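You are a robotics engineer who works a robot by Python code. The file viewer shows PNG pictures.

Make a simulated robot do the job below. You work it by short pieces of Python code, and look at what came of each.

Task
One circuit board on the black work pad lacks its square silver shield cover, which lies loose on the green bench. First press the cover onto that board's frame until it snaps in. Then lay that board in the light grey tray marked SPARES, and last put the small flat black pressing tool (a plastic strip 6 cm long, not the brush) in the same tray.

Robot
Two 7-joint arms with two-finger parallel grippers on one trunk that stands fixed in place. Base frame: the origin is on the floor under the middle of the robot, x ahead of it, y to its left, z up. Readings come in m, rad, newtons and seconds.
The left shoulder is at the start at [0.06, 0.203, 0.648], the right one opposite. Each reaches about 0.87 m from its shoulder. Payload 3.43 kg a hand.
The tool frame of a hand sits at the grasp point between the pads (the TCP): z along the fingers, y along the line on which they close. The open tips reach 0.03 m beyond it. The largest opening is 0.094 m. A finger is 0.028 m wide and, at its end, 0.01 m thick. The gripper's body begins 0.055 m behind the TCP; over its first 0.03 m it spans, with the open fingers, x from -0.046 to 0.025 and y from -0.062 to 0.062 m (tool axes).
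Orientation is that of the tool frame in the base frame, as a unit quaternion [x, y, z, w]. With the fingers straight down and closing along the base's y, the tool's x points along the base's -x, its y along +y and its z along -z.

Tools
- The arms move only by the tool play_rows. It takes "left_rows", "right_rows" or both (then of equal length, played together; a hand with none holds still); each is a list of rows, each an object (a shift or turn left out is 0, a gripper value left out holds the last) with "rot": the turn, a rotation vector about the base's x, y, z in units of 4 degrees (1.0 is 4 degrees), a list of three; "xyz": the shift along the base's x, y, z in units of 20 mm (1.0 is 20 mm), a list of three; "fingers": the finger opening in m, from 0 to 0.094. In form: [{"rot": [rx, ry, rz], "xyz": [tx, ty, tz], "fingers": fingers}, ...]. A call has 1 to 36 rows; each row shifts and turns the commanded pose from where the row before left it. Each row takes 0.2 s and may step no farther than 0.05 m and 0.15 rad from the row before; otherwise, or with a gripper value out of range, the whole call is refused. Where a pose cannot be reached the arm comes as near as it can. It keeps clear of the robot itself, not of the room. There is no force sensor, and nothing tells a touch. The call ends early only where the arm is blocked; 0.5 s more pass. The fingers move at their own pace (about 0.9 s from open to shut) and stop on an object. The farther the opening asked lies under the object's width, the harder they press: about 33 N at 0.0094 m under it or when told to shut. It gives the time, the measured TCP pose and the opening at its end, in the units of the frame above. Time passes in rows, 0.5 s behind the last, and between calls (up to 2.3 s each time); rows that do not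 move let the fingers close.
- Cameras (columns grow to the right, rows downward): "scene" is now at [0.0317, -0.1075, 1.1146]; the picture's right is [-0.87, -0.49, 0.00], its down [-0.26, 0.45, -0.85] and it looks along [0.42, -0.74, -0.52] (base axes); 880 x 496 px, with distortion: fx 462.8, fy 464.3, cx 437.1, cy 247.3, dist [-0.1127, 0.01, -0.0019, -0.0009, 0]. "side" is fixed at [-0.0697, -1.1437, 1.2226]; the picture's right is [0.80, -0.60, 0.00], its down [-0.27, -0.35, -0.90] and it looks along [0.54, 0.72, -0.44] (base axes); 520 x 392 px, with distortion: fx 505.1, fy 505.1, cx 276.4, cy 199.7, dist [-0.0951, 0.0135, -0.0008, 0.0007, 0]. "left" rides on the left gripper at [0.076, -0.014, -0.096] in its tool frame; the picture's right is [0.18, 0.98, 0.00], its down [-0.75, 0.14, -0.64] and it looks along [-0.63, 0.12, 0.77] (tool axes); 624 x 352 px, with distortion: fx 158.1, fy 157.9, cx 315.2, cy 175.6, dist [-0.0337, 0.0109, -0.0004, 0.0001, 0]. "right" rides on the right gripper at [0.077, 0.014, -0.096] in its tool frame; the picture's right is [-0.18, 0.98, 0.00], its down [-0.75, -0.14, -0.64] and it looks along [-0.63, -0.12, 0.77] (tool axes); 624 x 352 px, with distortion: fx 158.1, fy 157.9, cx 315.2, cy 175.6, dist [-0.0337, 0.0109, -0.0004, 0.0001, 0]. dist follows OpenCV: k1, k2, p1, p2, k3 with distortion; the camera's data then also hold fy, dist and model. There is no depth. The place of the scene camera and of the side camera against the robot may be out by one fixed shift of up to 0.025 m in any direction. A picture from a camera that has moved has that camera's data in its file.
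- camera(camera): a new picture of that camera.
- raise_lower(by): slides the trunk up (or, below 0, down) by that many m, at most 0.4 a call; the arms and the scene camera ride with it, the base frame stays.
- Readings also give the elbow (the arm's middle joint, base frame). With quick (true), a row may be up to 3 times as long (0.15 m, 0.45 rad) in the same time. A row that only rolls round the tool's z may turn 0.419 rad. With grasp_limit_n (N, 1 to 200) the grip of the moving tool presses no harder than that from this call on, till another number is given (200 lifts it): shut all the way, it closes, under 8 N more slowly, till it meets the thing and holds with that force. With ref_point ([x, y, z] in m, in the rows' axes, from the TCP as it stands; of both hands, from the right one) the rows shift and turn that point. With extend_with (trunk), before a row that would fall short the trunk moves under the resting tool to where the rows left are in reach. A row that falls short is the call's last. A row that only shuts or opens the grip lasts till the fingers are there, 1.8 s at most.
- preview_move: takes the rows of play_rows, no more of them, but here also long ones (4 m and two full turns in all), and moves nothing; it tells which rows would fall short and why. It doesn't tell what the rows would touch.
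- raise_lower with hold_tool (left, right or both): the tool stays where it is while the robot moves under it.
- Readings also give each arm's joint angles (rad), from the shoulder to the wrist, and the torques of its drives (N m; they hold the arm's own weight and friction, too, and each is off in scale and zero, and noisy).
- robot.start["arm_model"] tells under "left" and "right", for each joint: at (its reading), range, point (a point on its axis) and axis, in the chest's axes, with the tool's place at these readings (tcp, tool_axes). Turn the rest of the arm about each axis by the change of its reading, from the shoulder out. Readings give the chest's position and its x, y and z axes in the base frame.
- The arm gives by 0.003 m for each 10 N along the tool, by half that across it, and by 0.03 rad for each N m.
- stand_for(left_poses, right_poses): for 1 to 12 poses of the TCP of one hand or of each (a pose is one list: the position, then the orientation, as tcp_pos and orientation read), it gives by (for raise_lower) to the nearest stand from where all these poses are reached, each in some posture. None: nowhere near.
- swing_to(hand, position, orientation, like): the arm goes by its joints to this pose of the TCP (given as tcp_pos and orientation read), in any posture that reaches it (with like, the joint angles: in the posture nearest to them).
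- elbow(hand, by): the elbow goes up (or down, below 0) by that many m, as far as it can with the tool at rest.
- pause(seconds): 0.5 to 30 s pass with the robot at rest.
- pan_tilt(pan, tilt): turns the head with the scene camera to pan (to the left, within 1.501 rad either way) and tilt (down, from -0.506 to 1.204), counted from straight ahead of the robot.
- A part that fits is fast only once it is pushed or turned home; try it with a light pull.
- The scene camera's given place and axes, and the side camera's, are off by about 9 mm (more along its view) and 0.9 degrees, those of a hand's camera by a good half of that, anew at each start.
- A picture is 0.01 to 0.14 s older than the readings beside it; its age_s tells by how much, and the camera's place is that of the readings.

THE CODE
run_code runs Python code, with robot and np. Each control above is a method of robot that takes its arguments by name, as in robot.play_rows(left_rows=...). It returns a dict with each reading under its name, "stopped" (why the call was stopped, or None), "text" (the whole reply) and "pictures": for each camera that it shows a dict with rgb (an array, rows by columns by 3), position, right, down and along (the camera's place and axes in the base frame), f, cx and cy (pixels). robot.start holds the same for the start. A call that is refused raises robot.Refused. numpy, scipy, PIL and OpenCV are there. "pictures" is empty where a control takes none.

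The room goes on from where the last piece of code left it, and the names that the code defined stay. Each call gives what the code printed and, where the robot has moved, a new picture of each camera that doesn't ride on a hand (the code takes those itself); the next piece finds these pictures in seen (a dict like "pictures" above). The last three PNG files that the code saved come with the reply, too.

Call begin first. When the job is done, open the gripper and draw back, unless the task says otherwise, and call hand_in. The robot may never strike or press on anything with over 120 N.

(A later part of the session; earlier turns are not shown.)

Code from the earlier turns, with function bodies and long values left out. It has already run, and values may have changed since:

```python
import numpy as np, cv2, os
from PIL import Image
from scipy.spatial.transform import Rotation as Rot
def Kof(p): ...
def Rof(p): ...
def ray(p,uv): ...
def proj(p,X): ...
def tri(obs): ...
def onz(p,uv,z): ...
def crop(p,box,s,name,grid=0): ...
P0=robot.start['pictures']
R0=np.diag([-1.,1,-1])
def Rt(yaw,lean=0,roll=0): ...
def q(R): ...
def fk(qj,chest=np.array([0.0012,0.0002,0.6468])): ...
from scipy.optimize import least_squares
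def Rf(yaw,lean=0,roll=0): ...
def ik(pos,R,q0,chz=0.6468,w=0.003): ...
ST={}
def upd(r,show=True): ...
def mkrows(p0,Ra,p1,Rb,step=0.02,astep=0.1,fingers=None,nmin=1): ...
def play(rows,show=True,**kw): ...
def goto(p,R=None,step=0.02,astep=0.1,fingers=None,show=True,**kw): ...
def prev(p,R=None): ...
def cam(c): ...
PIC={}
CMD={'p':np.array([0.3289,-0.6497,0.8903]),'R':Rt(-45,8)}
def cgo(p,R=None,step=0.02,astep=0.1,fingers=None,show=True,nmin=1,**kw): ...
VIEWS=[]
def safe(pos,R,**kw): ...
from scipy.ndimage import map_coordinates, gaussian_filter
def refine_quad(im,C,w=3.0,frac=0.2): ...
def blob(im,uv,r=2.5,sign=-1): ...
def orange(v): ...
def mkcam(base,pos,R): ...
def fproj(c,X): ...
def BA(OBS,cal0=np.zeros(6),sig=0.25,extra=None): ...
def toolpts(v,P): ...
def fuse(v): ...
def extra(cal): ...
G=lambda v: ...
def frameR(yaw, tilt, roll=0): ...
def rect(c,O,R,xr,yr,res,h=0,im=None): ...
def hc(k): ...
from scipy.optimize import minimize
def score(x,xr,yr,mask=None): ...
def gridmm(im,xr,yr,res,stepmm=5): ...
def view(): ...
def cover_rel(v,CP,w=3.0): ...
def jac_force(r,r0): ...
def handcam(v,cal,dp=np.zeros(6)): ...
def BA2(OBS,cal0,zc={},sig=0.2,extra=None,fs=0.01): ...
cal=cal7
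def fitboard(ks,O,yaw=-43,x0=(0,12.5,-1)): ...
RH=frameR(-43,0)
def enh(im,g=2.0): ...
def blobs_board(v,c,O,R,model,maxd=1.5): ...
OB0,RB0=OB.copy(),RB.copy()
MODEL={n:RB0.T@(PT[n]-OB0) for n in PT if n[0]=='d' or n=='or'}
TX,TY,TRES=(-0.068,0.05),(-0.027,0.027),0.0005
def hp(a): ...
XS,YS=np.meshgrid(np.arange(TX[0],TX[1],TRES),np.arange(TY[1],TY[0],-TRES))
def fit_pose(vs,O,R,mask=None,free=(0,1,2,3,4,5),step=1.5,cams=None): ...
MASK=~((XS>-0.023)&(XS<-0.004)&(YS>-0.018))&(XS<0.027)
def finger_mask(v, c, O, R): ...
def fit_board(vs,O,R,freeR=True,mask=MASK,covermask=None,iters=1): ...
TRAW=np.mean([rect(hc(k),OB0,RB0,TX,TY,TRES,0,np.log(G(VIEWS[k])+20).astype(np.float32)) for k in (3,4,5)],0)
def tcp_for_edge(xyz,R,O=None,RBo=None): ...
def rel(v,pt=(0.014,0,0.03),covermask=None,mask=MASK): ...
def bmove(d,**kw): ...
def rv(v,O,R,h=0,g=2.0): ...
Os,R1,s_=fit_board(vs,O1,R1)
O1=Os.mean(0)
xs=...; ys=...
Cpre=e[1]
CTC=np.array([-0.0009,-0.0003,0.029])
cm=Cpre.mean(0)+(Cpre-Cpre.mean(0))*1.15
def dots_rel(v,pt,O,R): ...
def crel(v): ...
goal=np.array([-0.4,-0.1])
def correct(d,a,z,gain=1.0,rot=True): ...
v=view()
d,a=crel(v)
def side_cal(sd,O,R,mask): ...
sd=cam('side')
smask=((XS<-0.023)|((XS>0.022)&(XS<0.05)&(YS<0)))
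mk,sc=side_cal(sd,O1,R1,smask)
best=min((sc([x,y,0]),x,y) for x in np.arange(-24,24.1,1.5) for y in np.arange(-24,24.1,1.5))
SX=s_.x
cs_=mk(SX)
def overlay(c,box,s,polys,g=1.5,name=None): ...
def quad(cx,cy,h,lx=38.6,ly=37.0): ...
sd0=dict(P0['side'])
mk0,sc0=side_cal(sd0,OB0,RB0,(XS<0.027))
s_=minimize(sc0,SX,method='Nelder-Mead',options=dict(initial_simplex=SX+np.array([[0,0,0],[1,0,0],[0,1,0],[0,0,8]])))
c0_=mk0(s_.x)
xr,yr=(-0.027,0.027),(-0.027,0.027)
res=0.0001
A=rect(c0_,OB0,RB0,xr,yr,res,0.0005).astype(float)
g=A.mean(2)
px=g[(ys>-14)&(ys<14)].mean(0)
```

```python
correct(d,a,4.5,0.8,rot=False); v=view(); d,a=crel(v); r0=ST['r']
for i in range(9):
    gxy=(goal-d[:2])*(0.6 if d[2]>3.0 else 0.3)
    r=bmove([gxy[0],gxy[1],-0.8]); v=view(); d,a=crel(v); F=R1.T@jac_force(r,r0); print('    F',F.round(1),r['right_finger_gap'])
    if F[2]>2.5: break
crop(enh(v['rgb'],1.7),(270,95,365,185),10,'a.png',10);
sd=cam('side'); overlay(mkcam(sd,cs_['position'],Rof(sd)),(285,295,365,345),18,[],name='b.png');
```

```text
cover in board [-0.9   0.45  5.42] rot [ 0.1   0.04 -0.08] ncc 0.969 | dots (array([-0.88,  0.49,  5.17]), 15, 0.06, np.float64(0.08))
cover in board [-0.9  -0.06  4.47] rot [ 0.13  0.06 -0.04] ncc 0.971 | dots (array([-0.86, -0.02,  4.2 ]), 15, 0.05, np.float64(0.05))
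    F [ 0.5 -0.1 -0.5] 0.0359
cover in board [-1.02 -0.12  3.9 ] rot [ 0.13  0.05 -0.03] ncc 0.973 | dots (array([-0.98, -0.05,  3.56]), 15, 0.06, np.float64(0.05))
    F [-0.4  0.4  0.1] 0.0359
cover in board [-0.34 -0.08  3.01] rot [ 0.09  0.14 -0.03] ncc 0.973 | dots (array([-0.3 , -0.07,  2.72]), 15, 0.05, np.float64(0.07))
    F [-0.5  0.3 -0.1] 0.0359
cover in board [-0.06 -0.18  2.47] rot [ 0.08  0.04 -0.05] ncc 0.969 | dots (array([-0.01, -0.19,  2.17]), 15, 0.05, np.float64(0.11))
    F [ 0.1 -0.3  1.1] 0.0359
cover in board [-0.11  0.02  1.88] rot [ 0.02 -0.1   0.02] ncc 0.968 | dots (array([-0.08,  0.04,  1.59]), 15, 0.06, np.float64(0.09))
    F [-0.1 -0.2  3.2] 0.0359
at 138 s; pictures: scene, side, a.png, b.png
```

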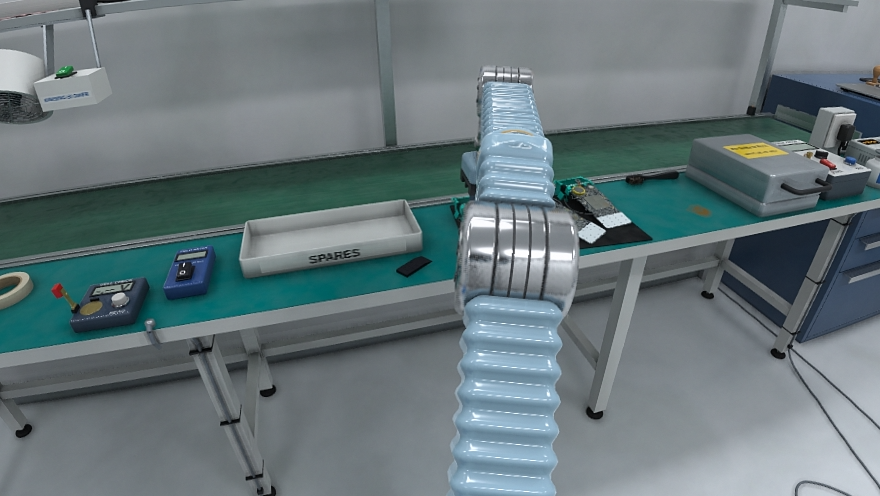

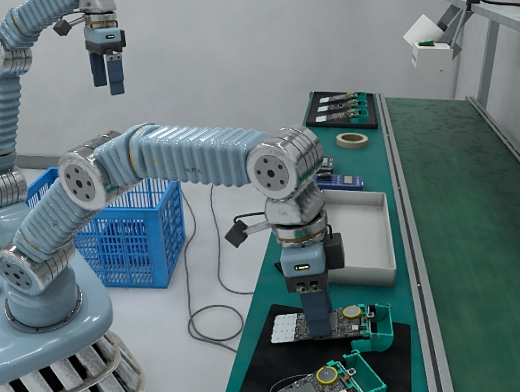

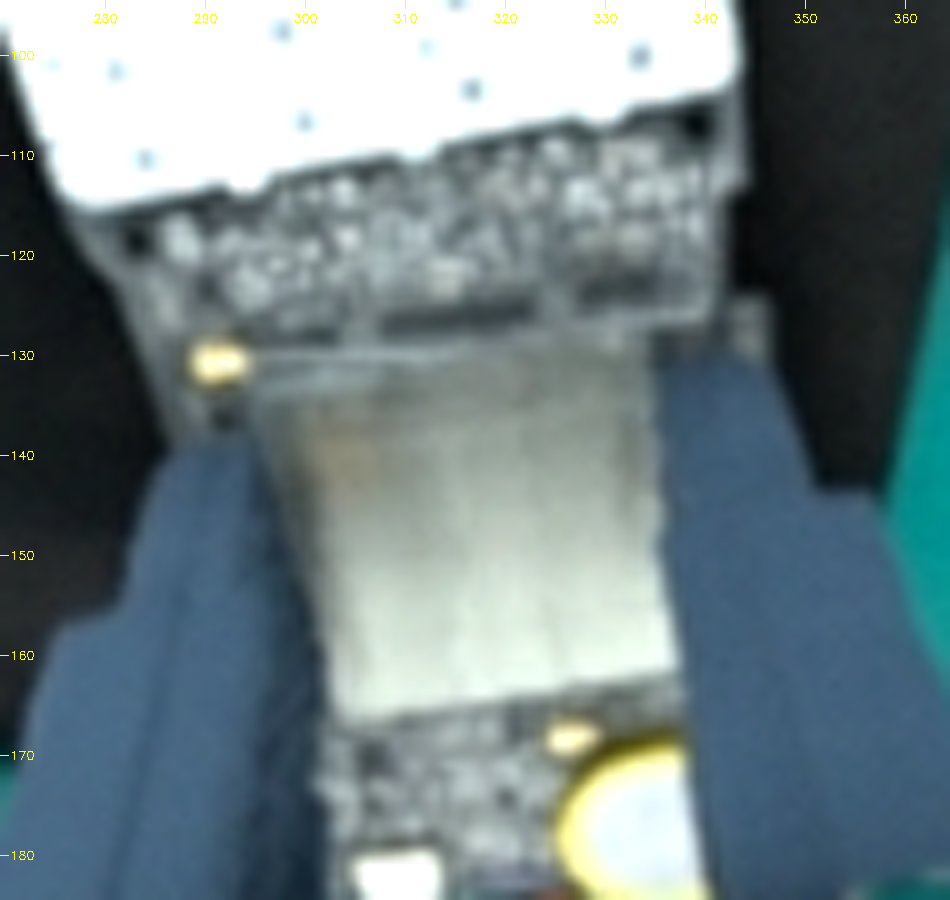

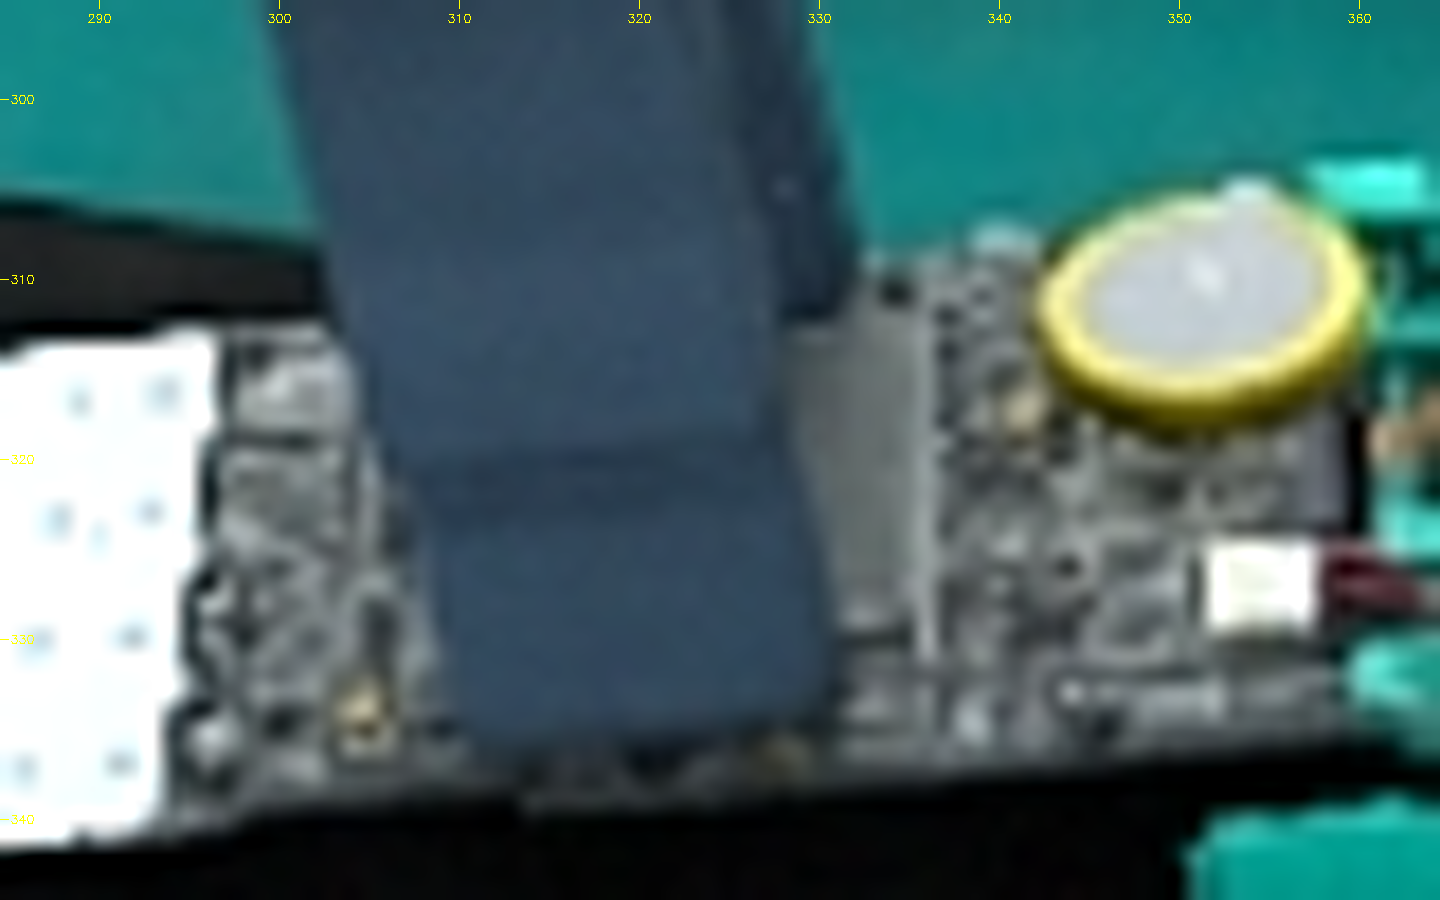

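```python
for i in range(2):
    r=bmove([0,0,-0.8]); v=view(); d,a=crel(v); F=R1.T@jac_force(r,r0); print('    F',F.round(1),r['right_finger_gap'])
ims=[crop(enh(v['rgb'],1.7),(275,105,360,180),7,None,10)]
r=bmove([0,0,1.6]); v=view(); d,a=crel(v); F=R1.T@jac_force(r,r0); print('    F',F.round(1),r['right_finger_gap'])
play([{'fingers':0.043},{}])
v=view(); d,a=crel(v); ims.append(crop(enh(v['rgb'],1.7),(275,105,360,180),7,None,10))
bmove([0,0,12],nmin=4); v=view(); ims.append(crop(enh(v['rgb'],1.7),(275,100,360,175),7,None,10))
kK=len(VIEWS)-1
Image.fromarray(np.hstack(ims)).save('a.png')
```

```text
cover in board [-0.16  0.02  1.63] rot [ 0.18 -0.07 -0.03] ncc 0.972 | dots (array([-0.12,  0.09,  1.35]), 15, 0.06, np.float64(0.03))
    F [-0.3  1.4  3.2] 0.0359
cover in board [-0.2   0.02  1.49] rot [ 0.24  0.04 -0.03] ncc 0.971 | dots (array([-0.16,  0.08,  1.22]), 15, 0.07, np.float64(0.06))
    F [-2.5  0.4  5.6] 0.0358
cover in board [-0.2   0.02  1.3 ] rot [ 0.28 -0.03 -0.07] ncc 0.973 | dots (array([-0.2 ,  0.11,  1.19]), 15, 0.06, np.float64(0.05))
    F [-0.8 -0.5  3.5] 0.0358
t 140.7 stop None p [ 0.3069 -0.7558  0.798 ] z [ 0.1406 -0.1557 -0.9777] y [ 0.6976  0.7163 -0.0137] gap 0.043 
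   q [0.967, 0.398, -0.176, 0.745, -0.019, 1.48, -0.368] tau [-2.66, -16.27, 0.63, -5.64, -0.04, -0.35, 0.04] chz 0.691
cover in board [-1.1   3.31  1.49] rot [0.43 0.27 1.27] ncc 0.968 | dots (array([-1.01,  3.27,  0.91]), 15, 0.06, np.float64(-1.18))
at 142 s; pictures: scene, side, a.png
```

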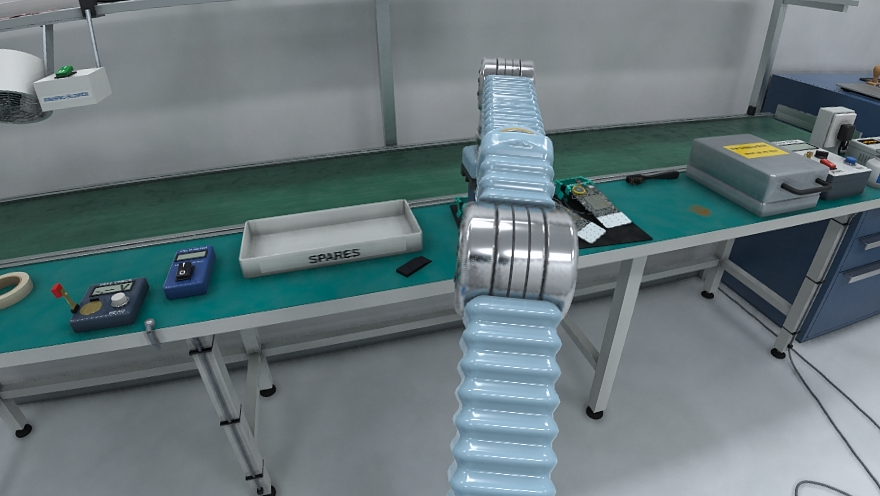

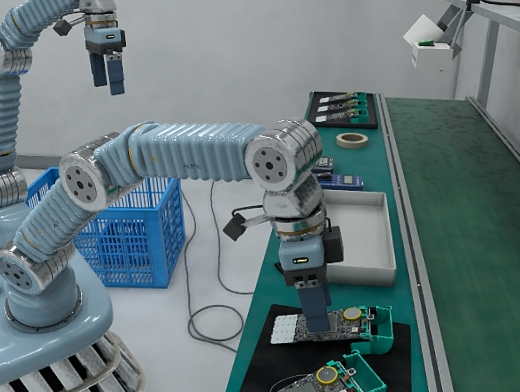

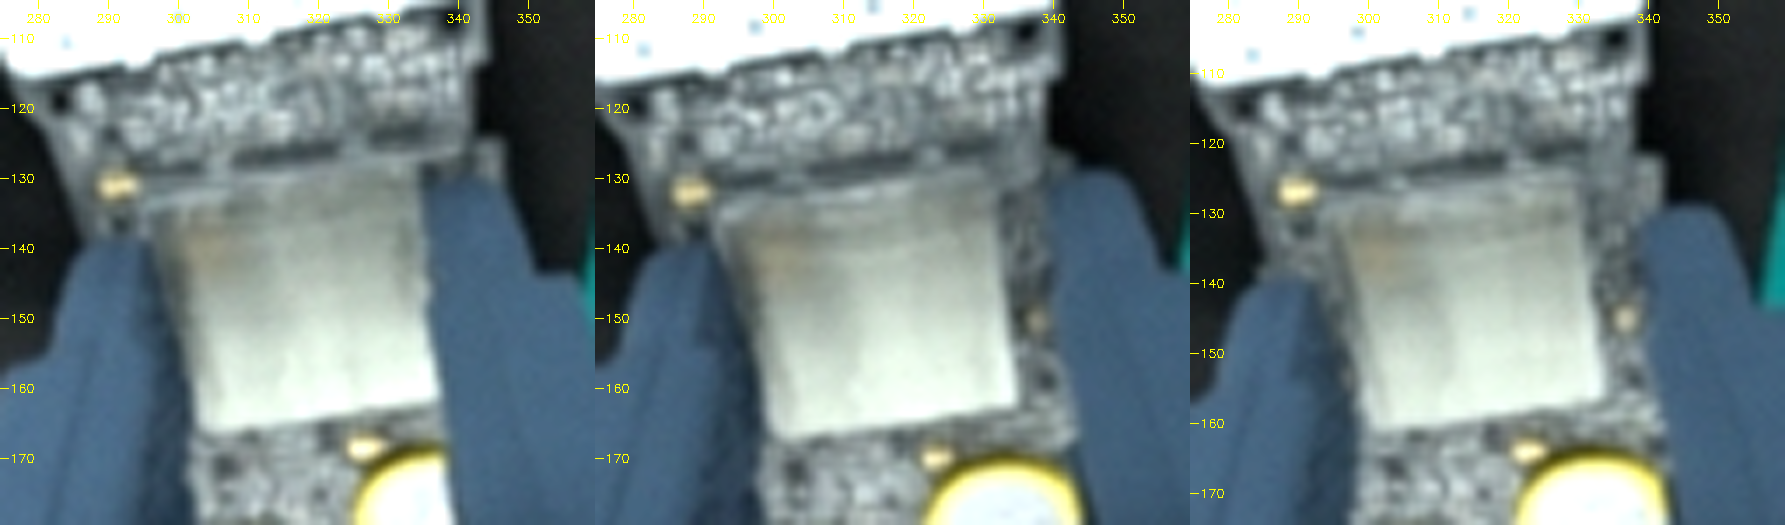

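```python
O1=O1+R1@np.array([0.0008,-0.003,0]); R1=R1@Rot.from_rotvec([0,0,np.radians(-1.2)]).as_matrix()
MASKC=MASK&~((XS>-0.0225)&(XS<0.024)&(abs(YS)<0.021))
def look3():
    ks=[]
    safe(O1+RH@[-0.02,0.0,0.05],Rt(-45,14,0),astep=0.12,fingers=0.08); view(); ks.append(len(VIEWS)-1)
    safe(O1+RH@[-0.02,-0.005,0.055],Rt(-100,8,12),astep=0.12); view(); ks.append(len(VIEWS)-1)
    safe(O1+RH@[-0.02,0.0,0.05],Rt(-45,25,0),astep=0.12); view(); ks.append(len(VIEWS)-1)
    safe(O1+RH@[-0.02,0.01,0.06],Rt(15,3,-15),astep=0.12); view(); ks.append(len(VIEWS)-1)
    return ks
bmove([0,0,10])
ksA=look3()
def showc(ks,h=0.002,name='a.png',xr=(-0.030,0.028),yr=(-0.029,0.031)):
    global O1,R1
    vs=[VIEWS[k] for k in ks]
    Os,R1,s_=fit_board(vs,O1,R1,mask=MASKC); O1=Os.mean(0); print(O1,((Os-O1)@R1*1000).round(2),Rot.from_matrix(R1).as_euler('ZYX',degrees=True),s_)
    ims=[gridmm(enh(rect(handcam(v,cal),O,R1,xr,yr,0.0001,h),1.4),xr,yr,0.0001) for v,O in zip(vs,Os)]
    for im in ims:
        cv2.rectangle(im,(int((-0.0004-0.0193-xr[0])/0.0001),int((yr[1]-0.0184)/0.0001)),(int((-0.0004+0.0193-xr[0])/0.0001),int((yr[1]+0.0186)/0.0001)),(255,0,0),1)
    Image.fromarray(np.vstack([np.hstack(ims[:2]),np.hstack(ims[2:4])])).save(name)
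    return Os,R1.copy()
PA=showc(ksA)
```

```text
t 143.6 None cmd [ 0.295  -0.7519  0.8186] err mm [ 2.  -3.2 -0. ] deg [-0.28  0.06  0.06] gap 0.0803 q [0.983, 0.361, -0.173, 0.744, 0.002, 1.489, -0.377] tau [-2.94, -17.21, 0.63, -6.6, 0.13, -0.3, 0.04] ch 0.691
t 145.7 None cmd [ 0.2916 -0.7555  0.8236] err mm [ 1.8 -3.2 -0.6] deg [-0.26  0.21 -0.04] gap 0.0803 q [0.939, 0.386, -0.3, 0.691, 0.091, 1.52, 0.534] tau [-2.31, -16.96, 0.66, -6.68, 0.27, -0.24, 0.01] ch 0.691
t 147.9 None cmd [ 0.295  -0.7519  0.8186] err mm [ 1.9 -2.2 -0.7] deg [-0.38  0.18  0.24] gap 0.0803 q [0.972, 0.194, -0.183, 1.07, 0.061, 1.15, -0.419] tau [-1.79, -15.08, 1.29, -7.01, 0.31, -0.42, 0.01] ch 0.691
t 150.2 None cmd [ 0.3018 -0.7445  0.8286] err mm [ 2.3 -2.2 -0.1] deg [ 0.13 -0.13  0.03] gap 0.0803 q [0.955, 0.318, -0.099, 0.805, -0.148, 1.447, -1.34] tau [-2.53, -16.48, 0.92, -6.16, 0.09, -0.42, 0.07] ch 0.691
[ 0.3092 -0.7649  0.7688] [[-0.22 -0.29  0.1 ]
 [ 0.23 -0.38 -0.28]
 [-0.21  0.65  0.11]
 [ 0.21  0.01  0.07]] [-45.522  -12.6358  -1.1798] 0.9394400324731796
at 150 s; pictures: scene, side, a.png
```

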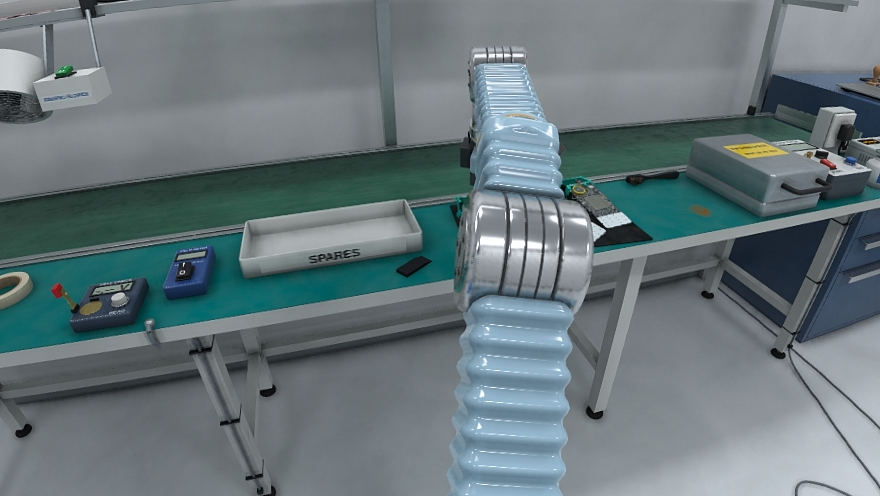

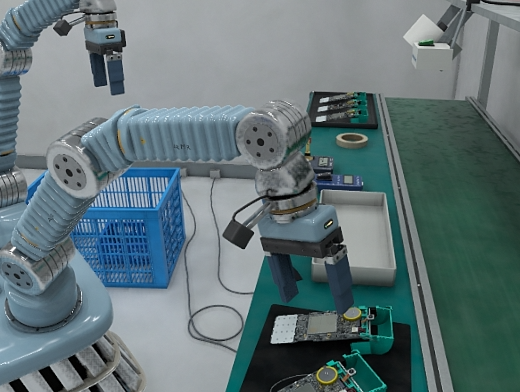

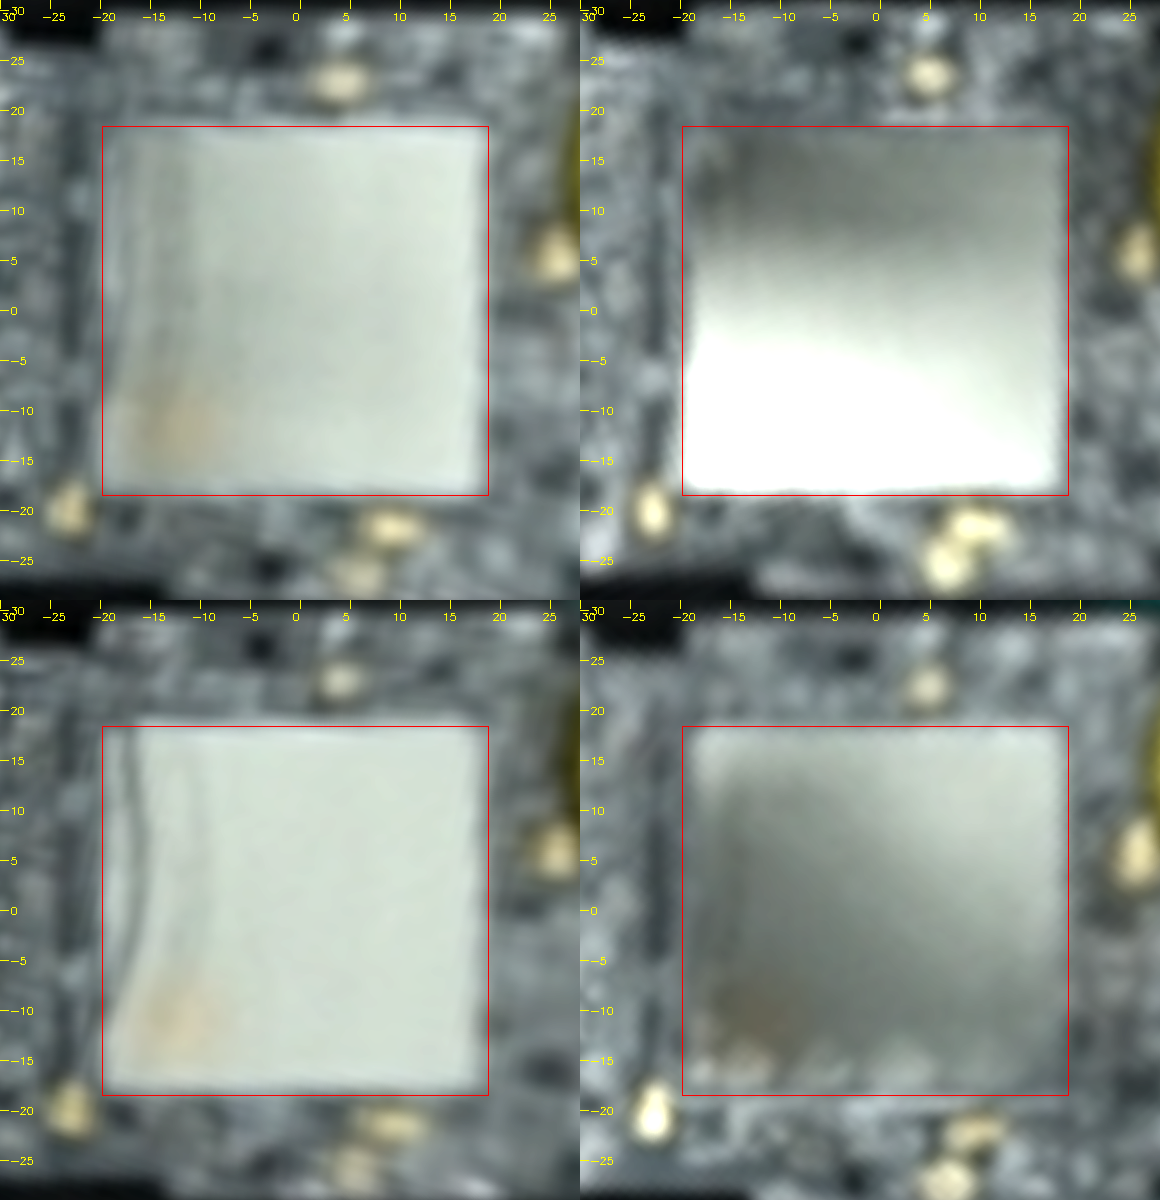

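```python
RP=R1@R0
TIP=np.array([0,0,0.03])
def prel(v,pt=TIP,quiet=False):
    Os,R_,s_=fit_board([v],O1,R1,False,mask=MASKC)
    d=R_.T@(v['mp']+v['mR']@pt-Os[0])*1000
    a=np.degrees(Rot.from_matrix(R_.T@v['mR']@R0.T).as_rotvec())
    dd=dots_rel(v,pt,Os[0],R1)
    if not quiet: print('tip',d.round(2),'rot',a.round(2),'ncc',round(s_,3),'| dots',dd[0],dd[1],'| board',((Os[0]-O1)@R1*1000).round(1),end=' ')
    return d,a
safe(O1+R1@np.array([0.001,0,0.025])-RP@TIP+[-0.002,0.003,0],RP,astep=0.12,fingers=0.003)
play([{},{}],False)
v=view(); d,a=prel(v); print()
Rn_=R1@Rot.from_rotvec(-np.radians(a)).as_matrix()@R1.T@CMD['R']
cgo(CMD['p']+R1@np.array([0.5-d[0],0.2-d[1],8-d[2]])/1000,Rn_,step=0.006); v=view(); d,a=prel(v); print()
r0=bmove([0.5-d[0],0.2-d[1],5-d[2]]); v=view(); d,a=prel(v); print()
for i in range(12):
    r=bmove([0,0,-1.0]); v=view(); d,a=prel(v); F=R1.T@jac_force(r,r0); print('F',F.round(1),r['stopped'])
    if F[2]>18 or r['stopped']: break
crop(enh(v['rgb'],1.5),(270,95,365,185),10,'a.png',10);
```

```text
t 152.8 None cmd [ 0.3003 -0.7532  0.8227] err mm [ 0.6 -2.6 -1.7] deg [-0.27 -0.07 -0.06] gap 0.0441 q [0.949, 0.415, -0.223, 0.644, 0.003, 1.553, -0.356] tau [-2.45, -17.33, 0.77, -6.65, 0.17, -0.2, -0.01] ch 0.6909
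tip [ 0.99 -0.59 23.13] rot [-0.17 -0.13 -0.  ] ncc 0.969 | dots [ 1.11 -0.62 22.65] 15 | board [-0.5 -0.7  0.2] 
t 156.1 None cmd [ 0.3026 -0.7549  0.8078] err mm [ 1.6 -4.9 -2.2] deg [-0.17 -0.19 -0.22] gap 0.004 q [0.948, 0.407, -0.223, 0.709, 0.005, 1.497, -0.354] tau [-3.01, -18.08, 0.62, -6.55, 0.1, -0.23, 0.04] ch 0.691
tip [1.45 0.76 7.04] rot [ 0.19 -0.14 -0.11] ncc 0.973 | dots [1.53 0.82 6.65] 15 | board [-0.4 -0.5  0.4] 
tip [-0.13  0.17  5.91] rot [ 0.18 -0.17 -0.07] ncc 0.969 | dots [-0.05  0.23  5.53] 15 | board [-0.3  0.4 -0.5] 
tip [-0.43  0.11  5.28] rot [ 0.18 -0.17 -0.06] ncc 0.97 | dots [-0.36  0.15  4.99] 15 | board [-0.   0.4  0.2] F [-1.4  0.6  1.1] None
tip [-0.36  0.13  4.99] rot [ 0.15 -0.13 -0.05] ncc 0.973 | dots [-0.32  0.17  4.73] 15 | board [-0.3  0.3 -1.3] F [-0.6 -0.1  0.7] None
tip [-0.33  0.33  3.92] rot [ 0.12 -0.15 -0.1 ] ncc 0.968 | dots [-0.27  0.37  3.62] 15 | board [-0.2  0.2 -0.8] F [-0.7 -0.1  0.6] None
tip [-0.31  0.46  3.06] rot [ 0.1  -0.13 -0.04] ncc 0.964 | dots [-0.22  0.54  2.54] 15 | board [-0.2 -0.6 -1.4] F [-0.9  1.   1.6] None
tip [-0.49 -0.09  2.11] rot [ 0.09 -0.14 -0.  ] ncc 0.972 | dots [-0.4  -0.1   1.62] 15 | board [-0.1 -0.  -0.5] F [-0.5 -0.2  1.8] None
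tip [-0.72 -0.1   2.31] rot [ 0.05 -0.23 -0.13] ncc 0.974 | dots [-0.66 -0.06  1.87] 15 | board [-0.   0.  -0.6] F [ 0.9 -0.8  4.7] None
tip [-0.86 -0.09  2.28] rot [ 0.08 -0.13 -0.11] ncc 0.974 | dots [-0.79 -0.01  1.84] 15 | board [-0.1  0.1 -0.7] F [-2.7  1.   7.3] None
tip [-0.94 -0.07  2.14] rot [ 0.17 -0.32 -0.06] ncc 0.974 | dots [-0.86  0.    1.72] 15 | board [-0.2  0.4 -1.1] F [ 2.1 -1.   8.5] None
tip [-1.16 -0.02  2.09] rot [ 0.19 -0.3  -0.02] ncc 0.97 | dots [-1.11  0.    1.69] 15 | board [-0.6  0.3 -1. ] F [-1.5  0.9 11.1] None
tip [-1.21 -0.02  2.15] rot [ 0.19 -0.33 -0.06] ncc 0.97 | dots [-1.16 -0.06  1.74] 15 | board [-0.6  0.3 -1.2] F [ 1.4 -0.4 12.4] None
tip [-1.33 -0.08  2.06] rot [ 0.16 -0.44 -0.14] ncc 0.974 | dots [-1.3  -0.03  1.68] 15 | board [-0.5  0.3 -1.1] F [ 2.4 -0.6 13.6] None
tip [-1.75 -0.01  1.96] rot [ 0.26 -0.26  0.05] ncc 0.975 | dots [-1.72 -0.01  1.63] 15 | board [-0.3  0.2 -1.1] F [-2.6  1.4 15.4] None
at 165 s; pictures: scene, side, a.png
```

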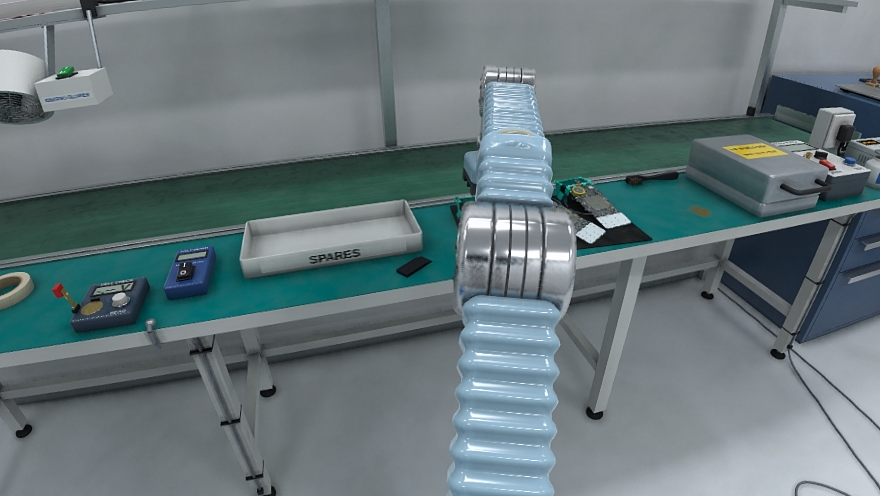

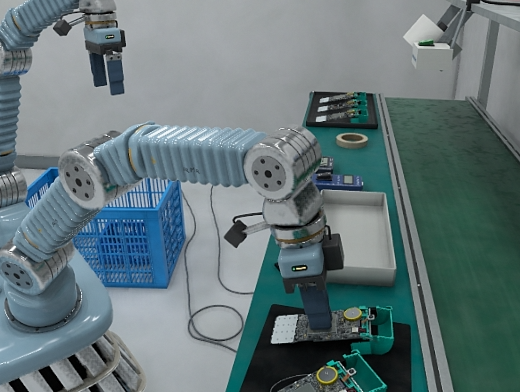

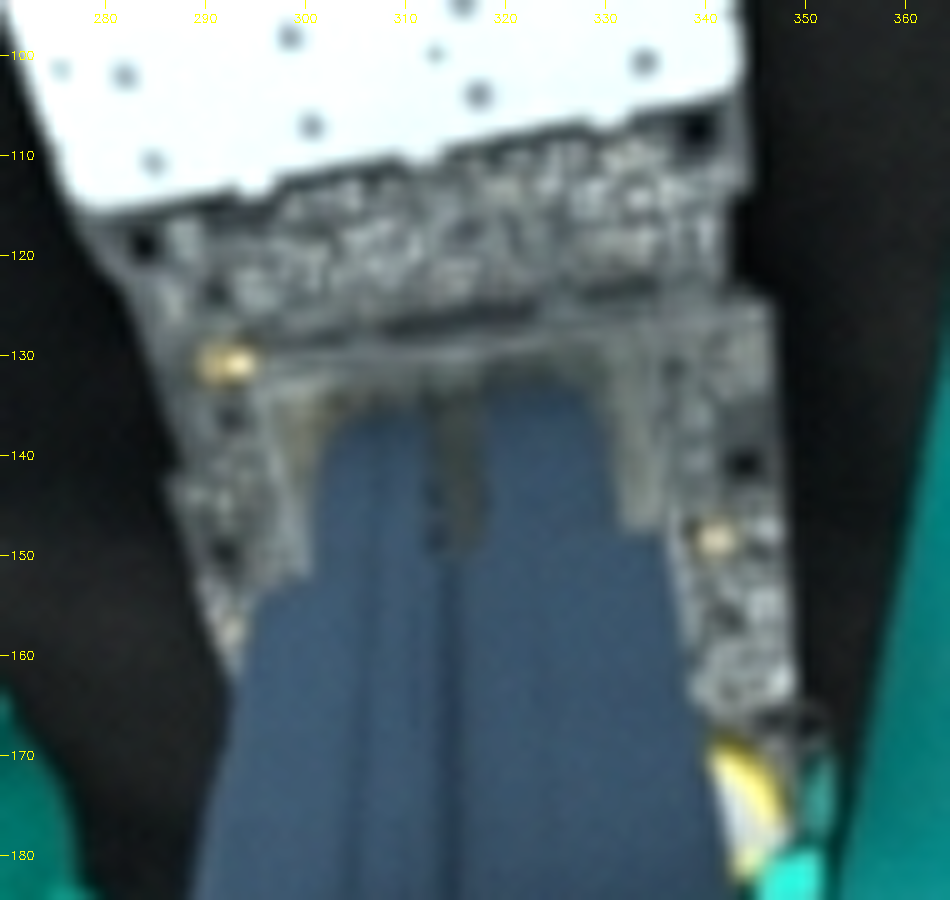

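```python
for i in range(5):
    r=bmove([0.3,0,-1.6]); v=view(); d,a=prel(v); F=R1.T@jac_force(r,r0); print('F',F.round(1),r['stopped'],r['right_joint torques'])
    if F[2]>32 or r['stopped']: break
a_=crop(enh(v['rgb'],1.5),(270,95,365,185),8,None,10)
if not r['stopped']:
    r=bmove([-0.5,0,12],nmin=3); v=view(); d,a=prel(v); print('F',(R1.T@jac_force(r,r0)).round(1))
    r=bmove([0,0,2.5]); v=view(); d,a=prel(v); print('F',(R1.T@jac_force(r,r0)).round(1))
    r=bmove([0,0,14],nmin=3); v=view(); d,a=prel(v)
Image.fromarray(np.hstack([a_,crop(enh(v['rgb'],1.5),(270,95,365,185),8,None,10)])).save('a.png')
```

```text
tip [-1.77 -0.01  1.98] rot [ 0.28 -0.27  0.02] ncc 0.973 | dots [-1.73  0.    1.64] 15 | board [-0.2  0.2 -1.2] F [-1.9  0.7 18.5] None [-1.96, -6.82, 0.67, -1.2, 0.11, -0.36, 0.0]
tip [-1.81 -0.03  1.98] rot [ 0.17 -0.32 -0.03] ncc 0.973 | dots [-1.79 -0.01  1.71] 15 | board [ 0.2  0.2 -1.3] F [-1.8 -0.9 20.3] None [-2.83, -5.66, 0.97, -0.21, 0.45, -0.45, 0.08]
tip [-1.84 -0.04  1.94] rot [ 0.16 -0.33 -0.01] ncc 0.97 | dots [-1.82  0.    1.66] 15 | board [ 0.5  0.4 -1.4] F [-4.6  0.3 24.9] None [-2.11, -2.91, 1.44, 0.45, 0.56, -0.88, 0.02]
tip [-1.63  0.27  1.93] rot [ 0.28 -0.3   0.27] ncc 0.973 | dots [-1.57  0.34  1.53] 15 | board [ 0.6 -1.  -1. ] F [-5.7  2.2 25.2] None [-1.49, -2.98, 0.78, 0.32, 0.17, -1.37, -0.02]
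tip [-1.67  0.25  1.91] rot [ 0.06 -0.51  0.19] ncc 0.976 | dots [-1.61  0.3   1.5 ] 15 | board [ 1.1 -0.8 -1.3] F [ 1.1 -2.2 28.4] None [-2.55, -0.54, 0.99, 2.7, 0.38, 0.48, 0.07]
tip [-1.77  0.26  2.04] rot [0.39 0.04 0.29] ncc 0.972 | dots [-1.73  0.27  1.75] 15 | board [ 1.9 -0.9 -0.8] F [-4.   2.6  9.8]
tip [-1.77  0.19  2.21] rot [ 0.39 -0.02  0.28] ncc 0.973 | dots [-1.71  0.21  1.72] 15 | board [ 2.2 -1.  -0.9] F [-2.5  2.1  5.7]
tip [-2.08  1.46 13.56] rot [ 0.17 -0.15  0.33] ncc 0.969 | dots [-1.99  1.36 13.02] 15 | board [ 2.7 -0.7  0.2]
at 181 s; pictures: scene, side, a.png
```

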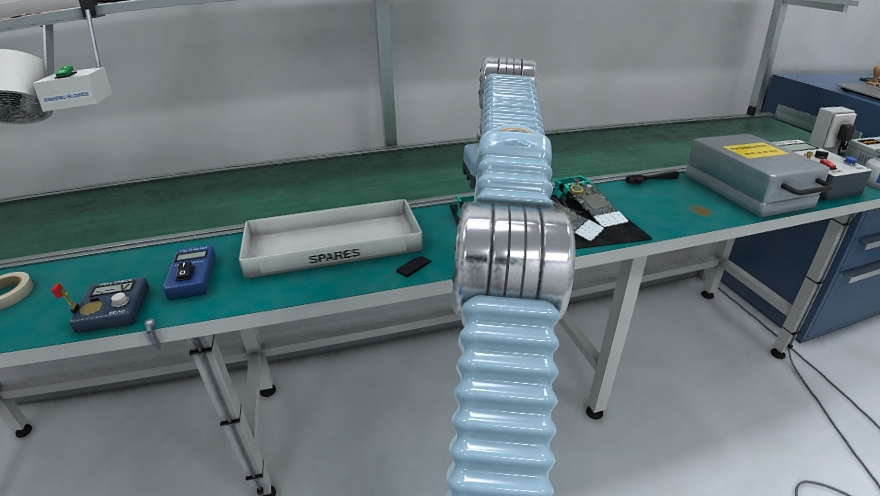

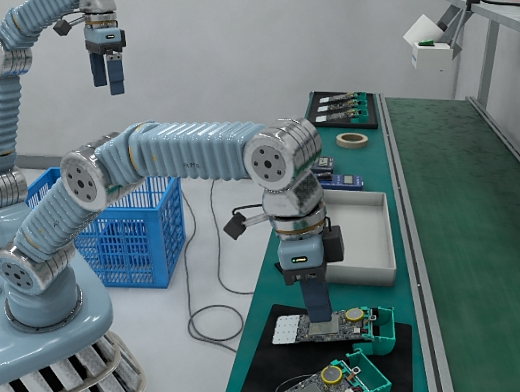

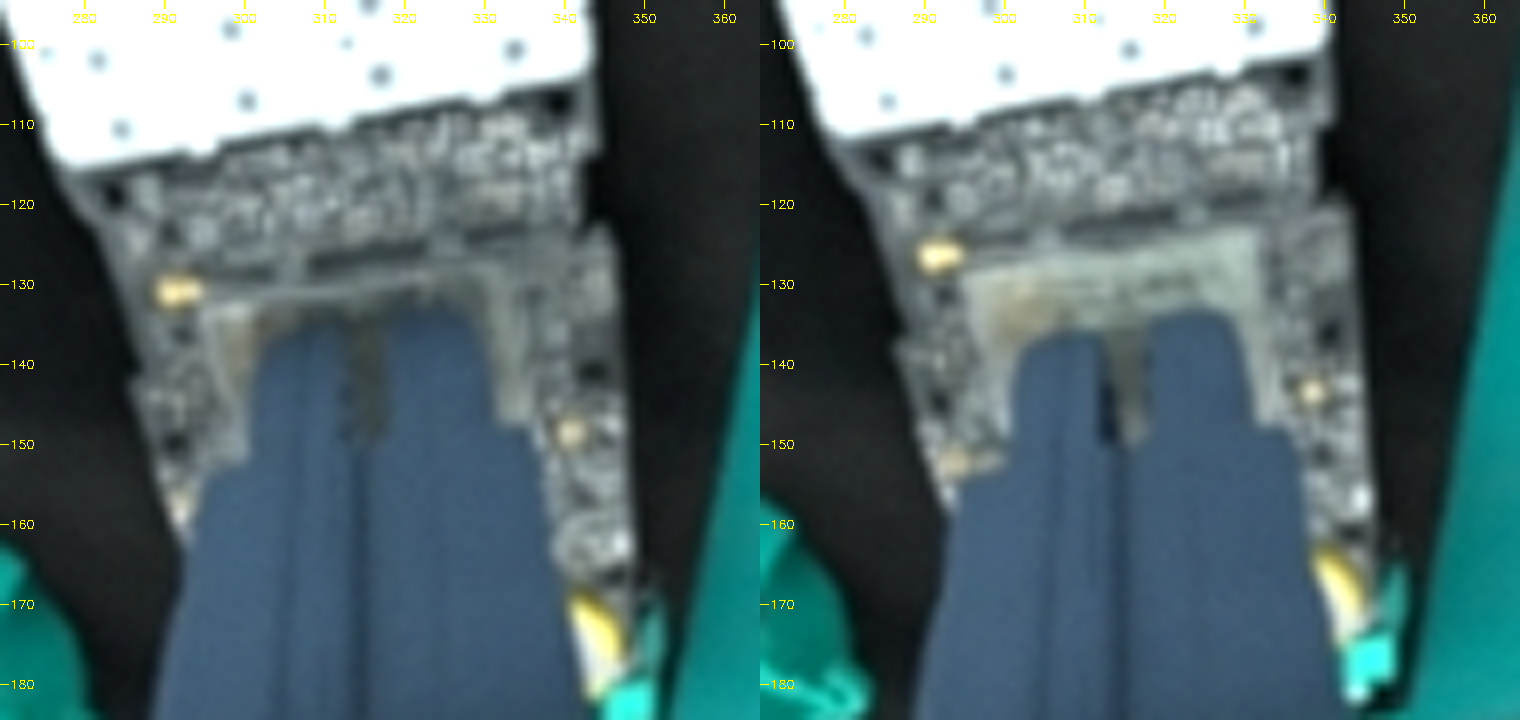

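```python
O1=O1+R1@np.array([0.0027,-0.0007,0])
bmove([0,0,8])
ksB=look3()
PB=showc(ksB)
```

```text
t 182.4 None cmd [ 0.2959 -0.7536  0.8194] err mm [ 0.9 -3.1 -2.9] deg [-0.26  0.06 -0.05] gap 0.0804 q [0.965, 0.374, -0.216, 0.728, 0.03, 1.496, -0.382] tau [-2.29, -17.0, 0.69, -6.81, 0.24, -0.23, -0.01] ch 0.6907
t 184.5 None cmd [ 0.2925 -0.7573  0.8244] err mm [ 0.5 -2.4 -2. ] deg [-0.41  0.39  0.01] gap 0.0804 q [0.922, 0.396, -0.342, 0.682, 0.115, 1.522, 0.524] tau [-2.8, -17.46, 0.28, -6.31, 0.11, -0.38, -0.01] ch 0.6908
t 186.6 None cmd [ 0.2959 -0.7536  0.8194] err mm [ 2.3 -4.4 -3.3] deg [-0.15  0.09  0.18] gap 0.0804 q [0.951, 0.209, -0.218, 1.045, 0.08, 1.162, -0.426] tau [-2.26, -16.08, 1.2, -6.78, 0.19, -0.41, 0.02] ch 0.6907
t 188.9 None cmd [ 0.3028 -0.7463  0.8294] err mm [ 0.8 -4.  -2.6] deg [0.09 0.05 0.46] gap 0.0804 q [0.942, 0.333, -0.131, 0.784, -0.129, 1.45, -1.358] tau [-1.98, -16.43, 0.76, -6.41, 0.09, -0.31, 0.05] ch 0.6908
[ 0.3102 -0.7674  0.7684] [[ 0.3  -0.37 -0.63]
 [-0.25 -0.38  0.93]
 [ 0.16  0.58 -1.12]
 [-0.21  0.18  0.82]] [-45.7895 -12.5332  -1.5784] 0.9328425925553926
at 189 s; pictures: scene, side, a.png
```

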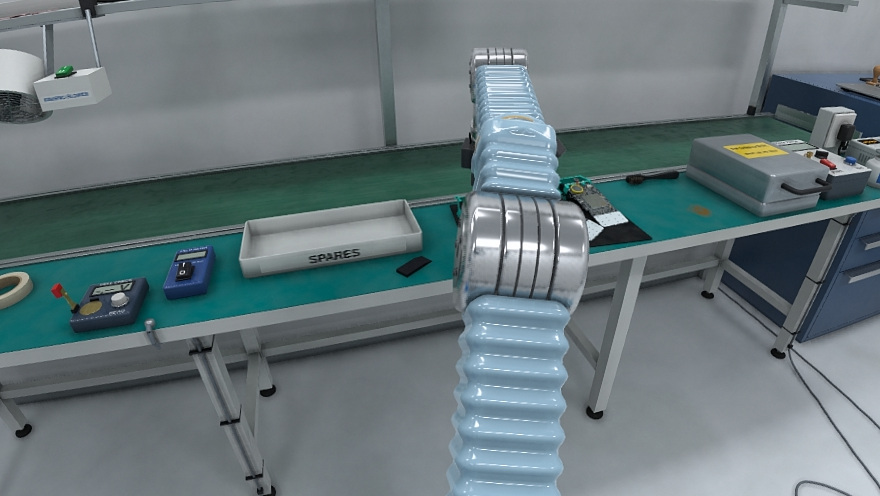

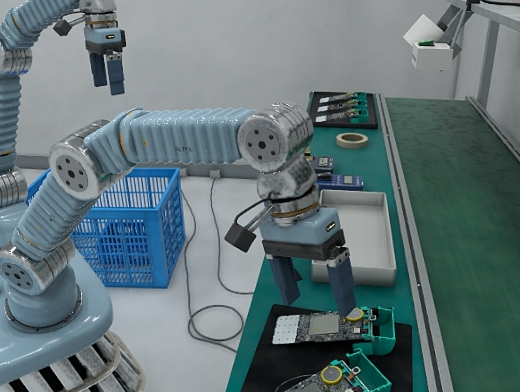

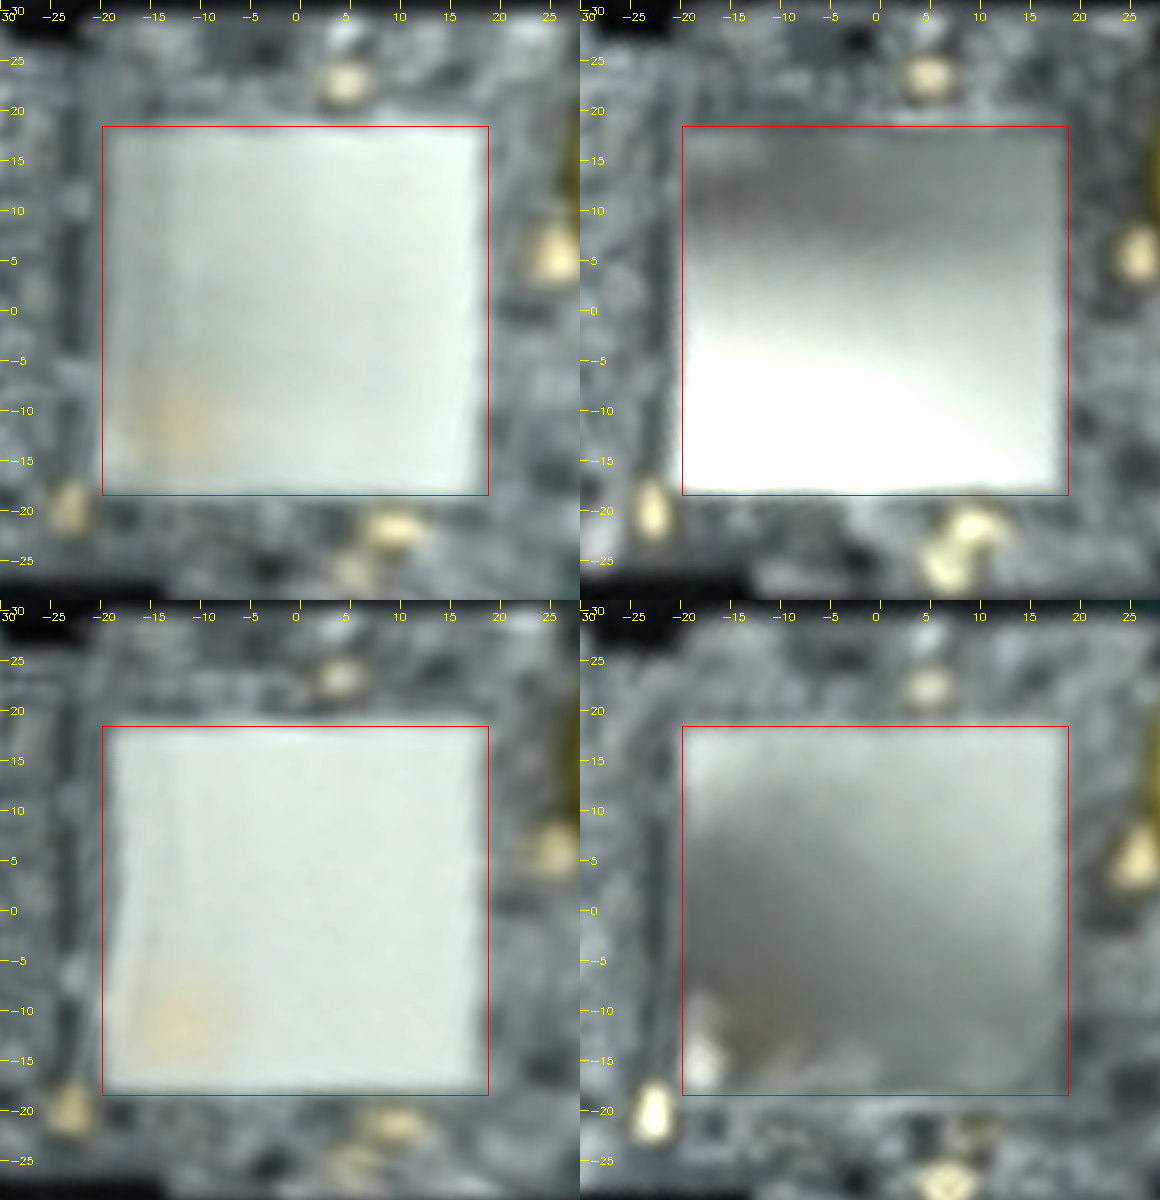

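```python
RP=R1@R0
safe(O1+R1@np.array([0.0,0,0.022])-RP@TIP+[-0.0015,0.0035,0.002],RP,astep=0.12,fingers=0.042)
play([{},{}],False)
v=view(); d,a=prel(v); print()
Rn_=R1@Rot.from_rotvec(-np.radians(a)).as_matrix()@R1.T@CMD['R']
gx,gy=0.5,0.4
cgo(CMD['p']+R1@np.array([gx-d[0],gy-d[1],7-d[2]])/1000,Rn_,step=0.006); v=view(); d,a=prel(v); print()
r0=bmove([gx-d[0],gy-d[1],4-d[2]]); v=view(); d,a=prel(v); print()
for i in range(10):
    r=bmove([0.4*(gx-d[0]),0.4*(gy-d[1]),-0.8]); v=view(); d,a=prel(v); F=R1.T@jac_force(r,r0); print('F',F.round(1),r['stopped'])
    if F[2]>2.2 or r['stopped'] or d[2]<0.3: break
crop(enh(v['rgb'],1.5),(270,95,365,185),10,'a.png',10);
```

```text
t 191.2 None cmd [ 0.3018 -0.7548  0.8212] err mm [ 1.3 -5.4 -3.6] deg [-0.07 -0.21 -0.13] gap 0.0472 q [0.937, 0.428, -0.257, 0.634, 0.017, 1.55, -0.358] tau [-3.18, -18.15, 0.23, -6.37, 0.08, -0.32, 0.02] ch 0.6908
tip [ 0.46 -1.59 20.45] rot [-0.1   0.08  0.06] ncc 0.97 | dots [ 0.58 -1.6  20.02] 15 | board [ 1.   0.7 -0.5] 
t 194.1 None cmd [ 0.305  -0.7558  0.808 ] err mm [ 1.9 -5.6 -4.3] deg [-0.29  0.03 -0.07] gap 0.0428 q [0.925, 0.421, -0.258, 0.691, 0.01, 1.501, -0.351] tau [-3.24, -18.26, 0.39, -6.33, 0.06, -0.37, 0.09] ch 0.6907
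tip [1.59 1.21 7.31] rot [-0.16 -0.18  0.11] ncc 0.971 | dots [1.71 1.19 6.64] 15 | board [-0.1  0.2 -1.4] 
tip [0.14 0.89 4.22] rot [-0.11 -0.01  0.2 ] ncc 0.969 | dots [0.23 0.93 3.69] 15 | board [-0.  -0.1 -0.8] 
tip [0.32 0.81 2.76] rot [-0.15 -0.09  0.22] ncc 0.968 | dots [0.4  0.85 2.22] 15 | board [ 0.1 -1.  -1.1] F [-1.2  0.4  1.5] None
tip [0.29 0.1  2.81] rot [-0.17 -0.03  0.25] ncc 0.969 | dots [0.4  0.05 2.07] 15 | board [ 0.  -0.7 -1.4] F [-0.9 -0.3  0.6] None
tip [0.44 0.27 1.65] rot [-0.12 -0.1   0.23] ncc 0.964 | dots [0.53 0.29 1.11] 15 | board [ 0.4 -0.3 -1.3] F [-1.2 -0.2  1.2] None
tip [0.7  0.49 1.19] rot [-0.13 -0.11  0.22] ncc 0.966 | dots [0.76 0.45 0.72] 15 | board [ 0.3 -0.3 -1.3] F [-0.3 -1.2  1.2] None
tip [0.6  0.52 1.28] rot [-0.13 -0.1   0.23] ncc 0.966 | dots [0.68 0.49 0.8 ] 15 | board [ 0.3 -0.3 -1.4] F [ 0.2 -1.5  2.4] None
at 197 s; pictures: scene, side, a.png
```

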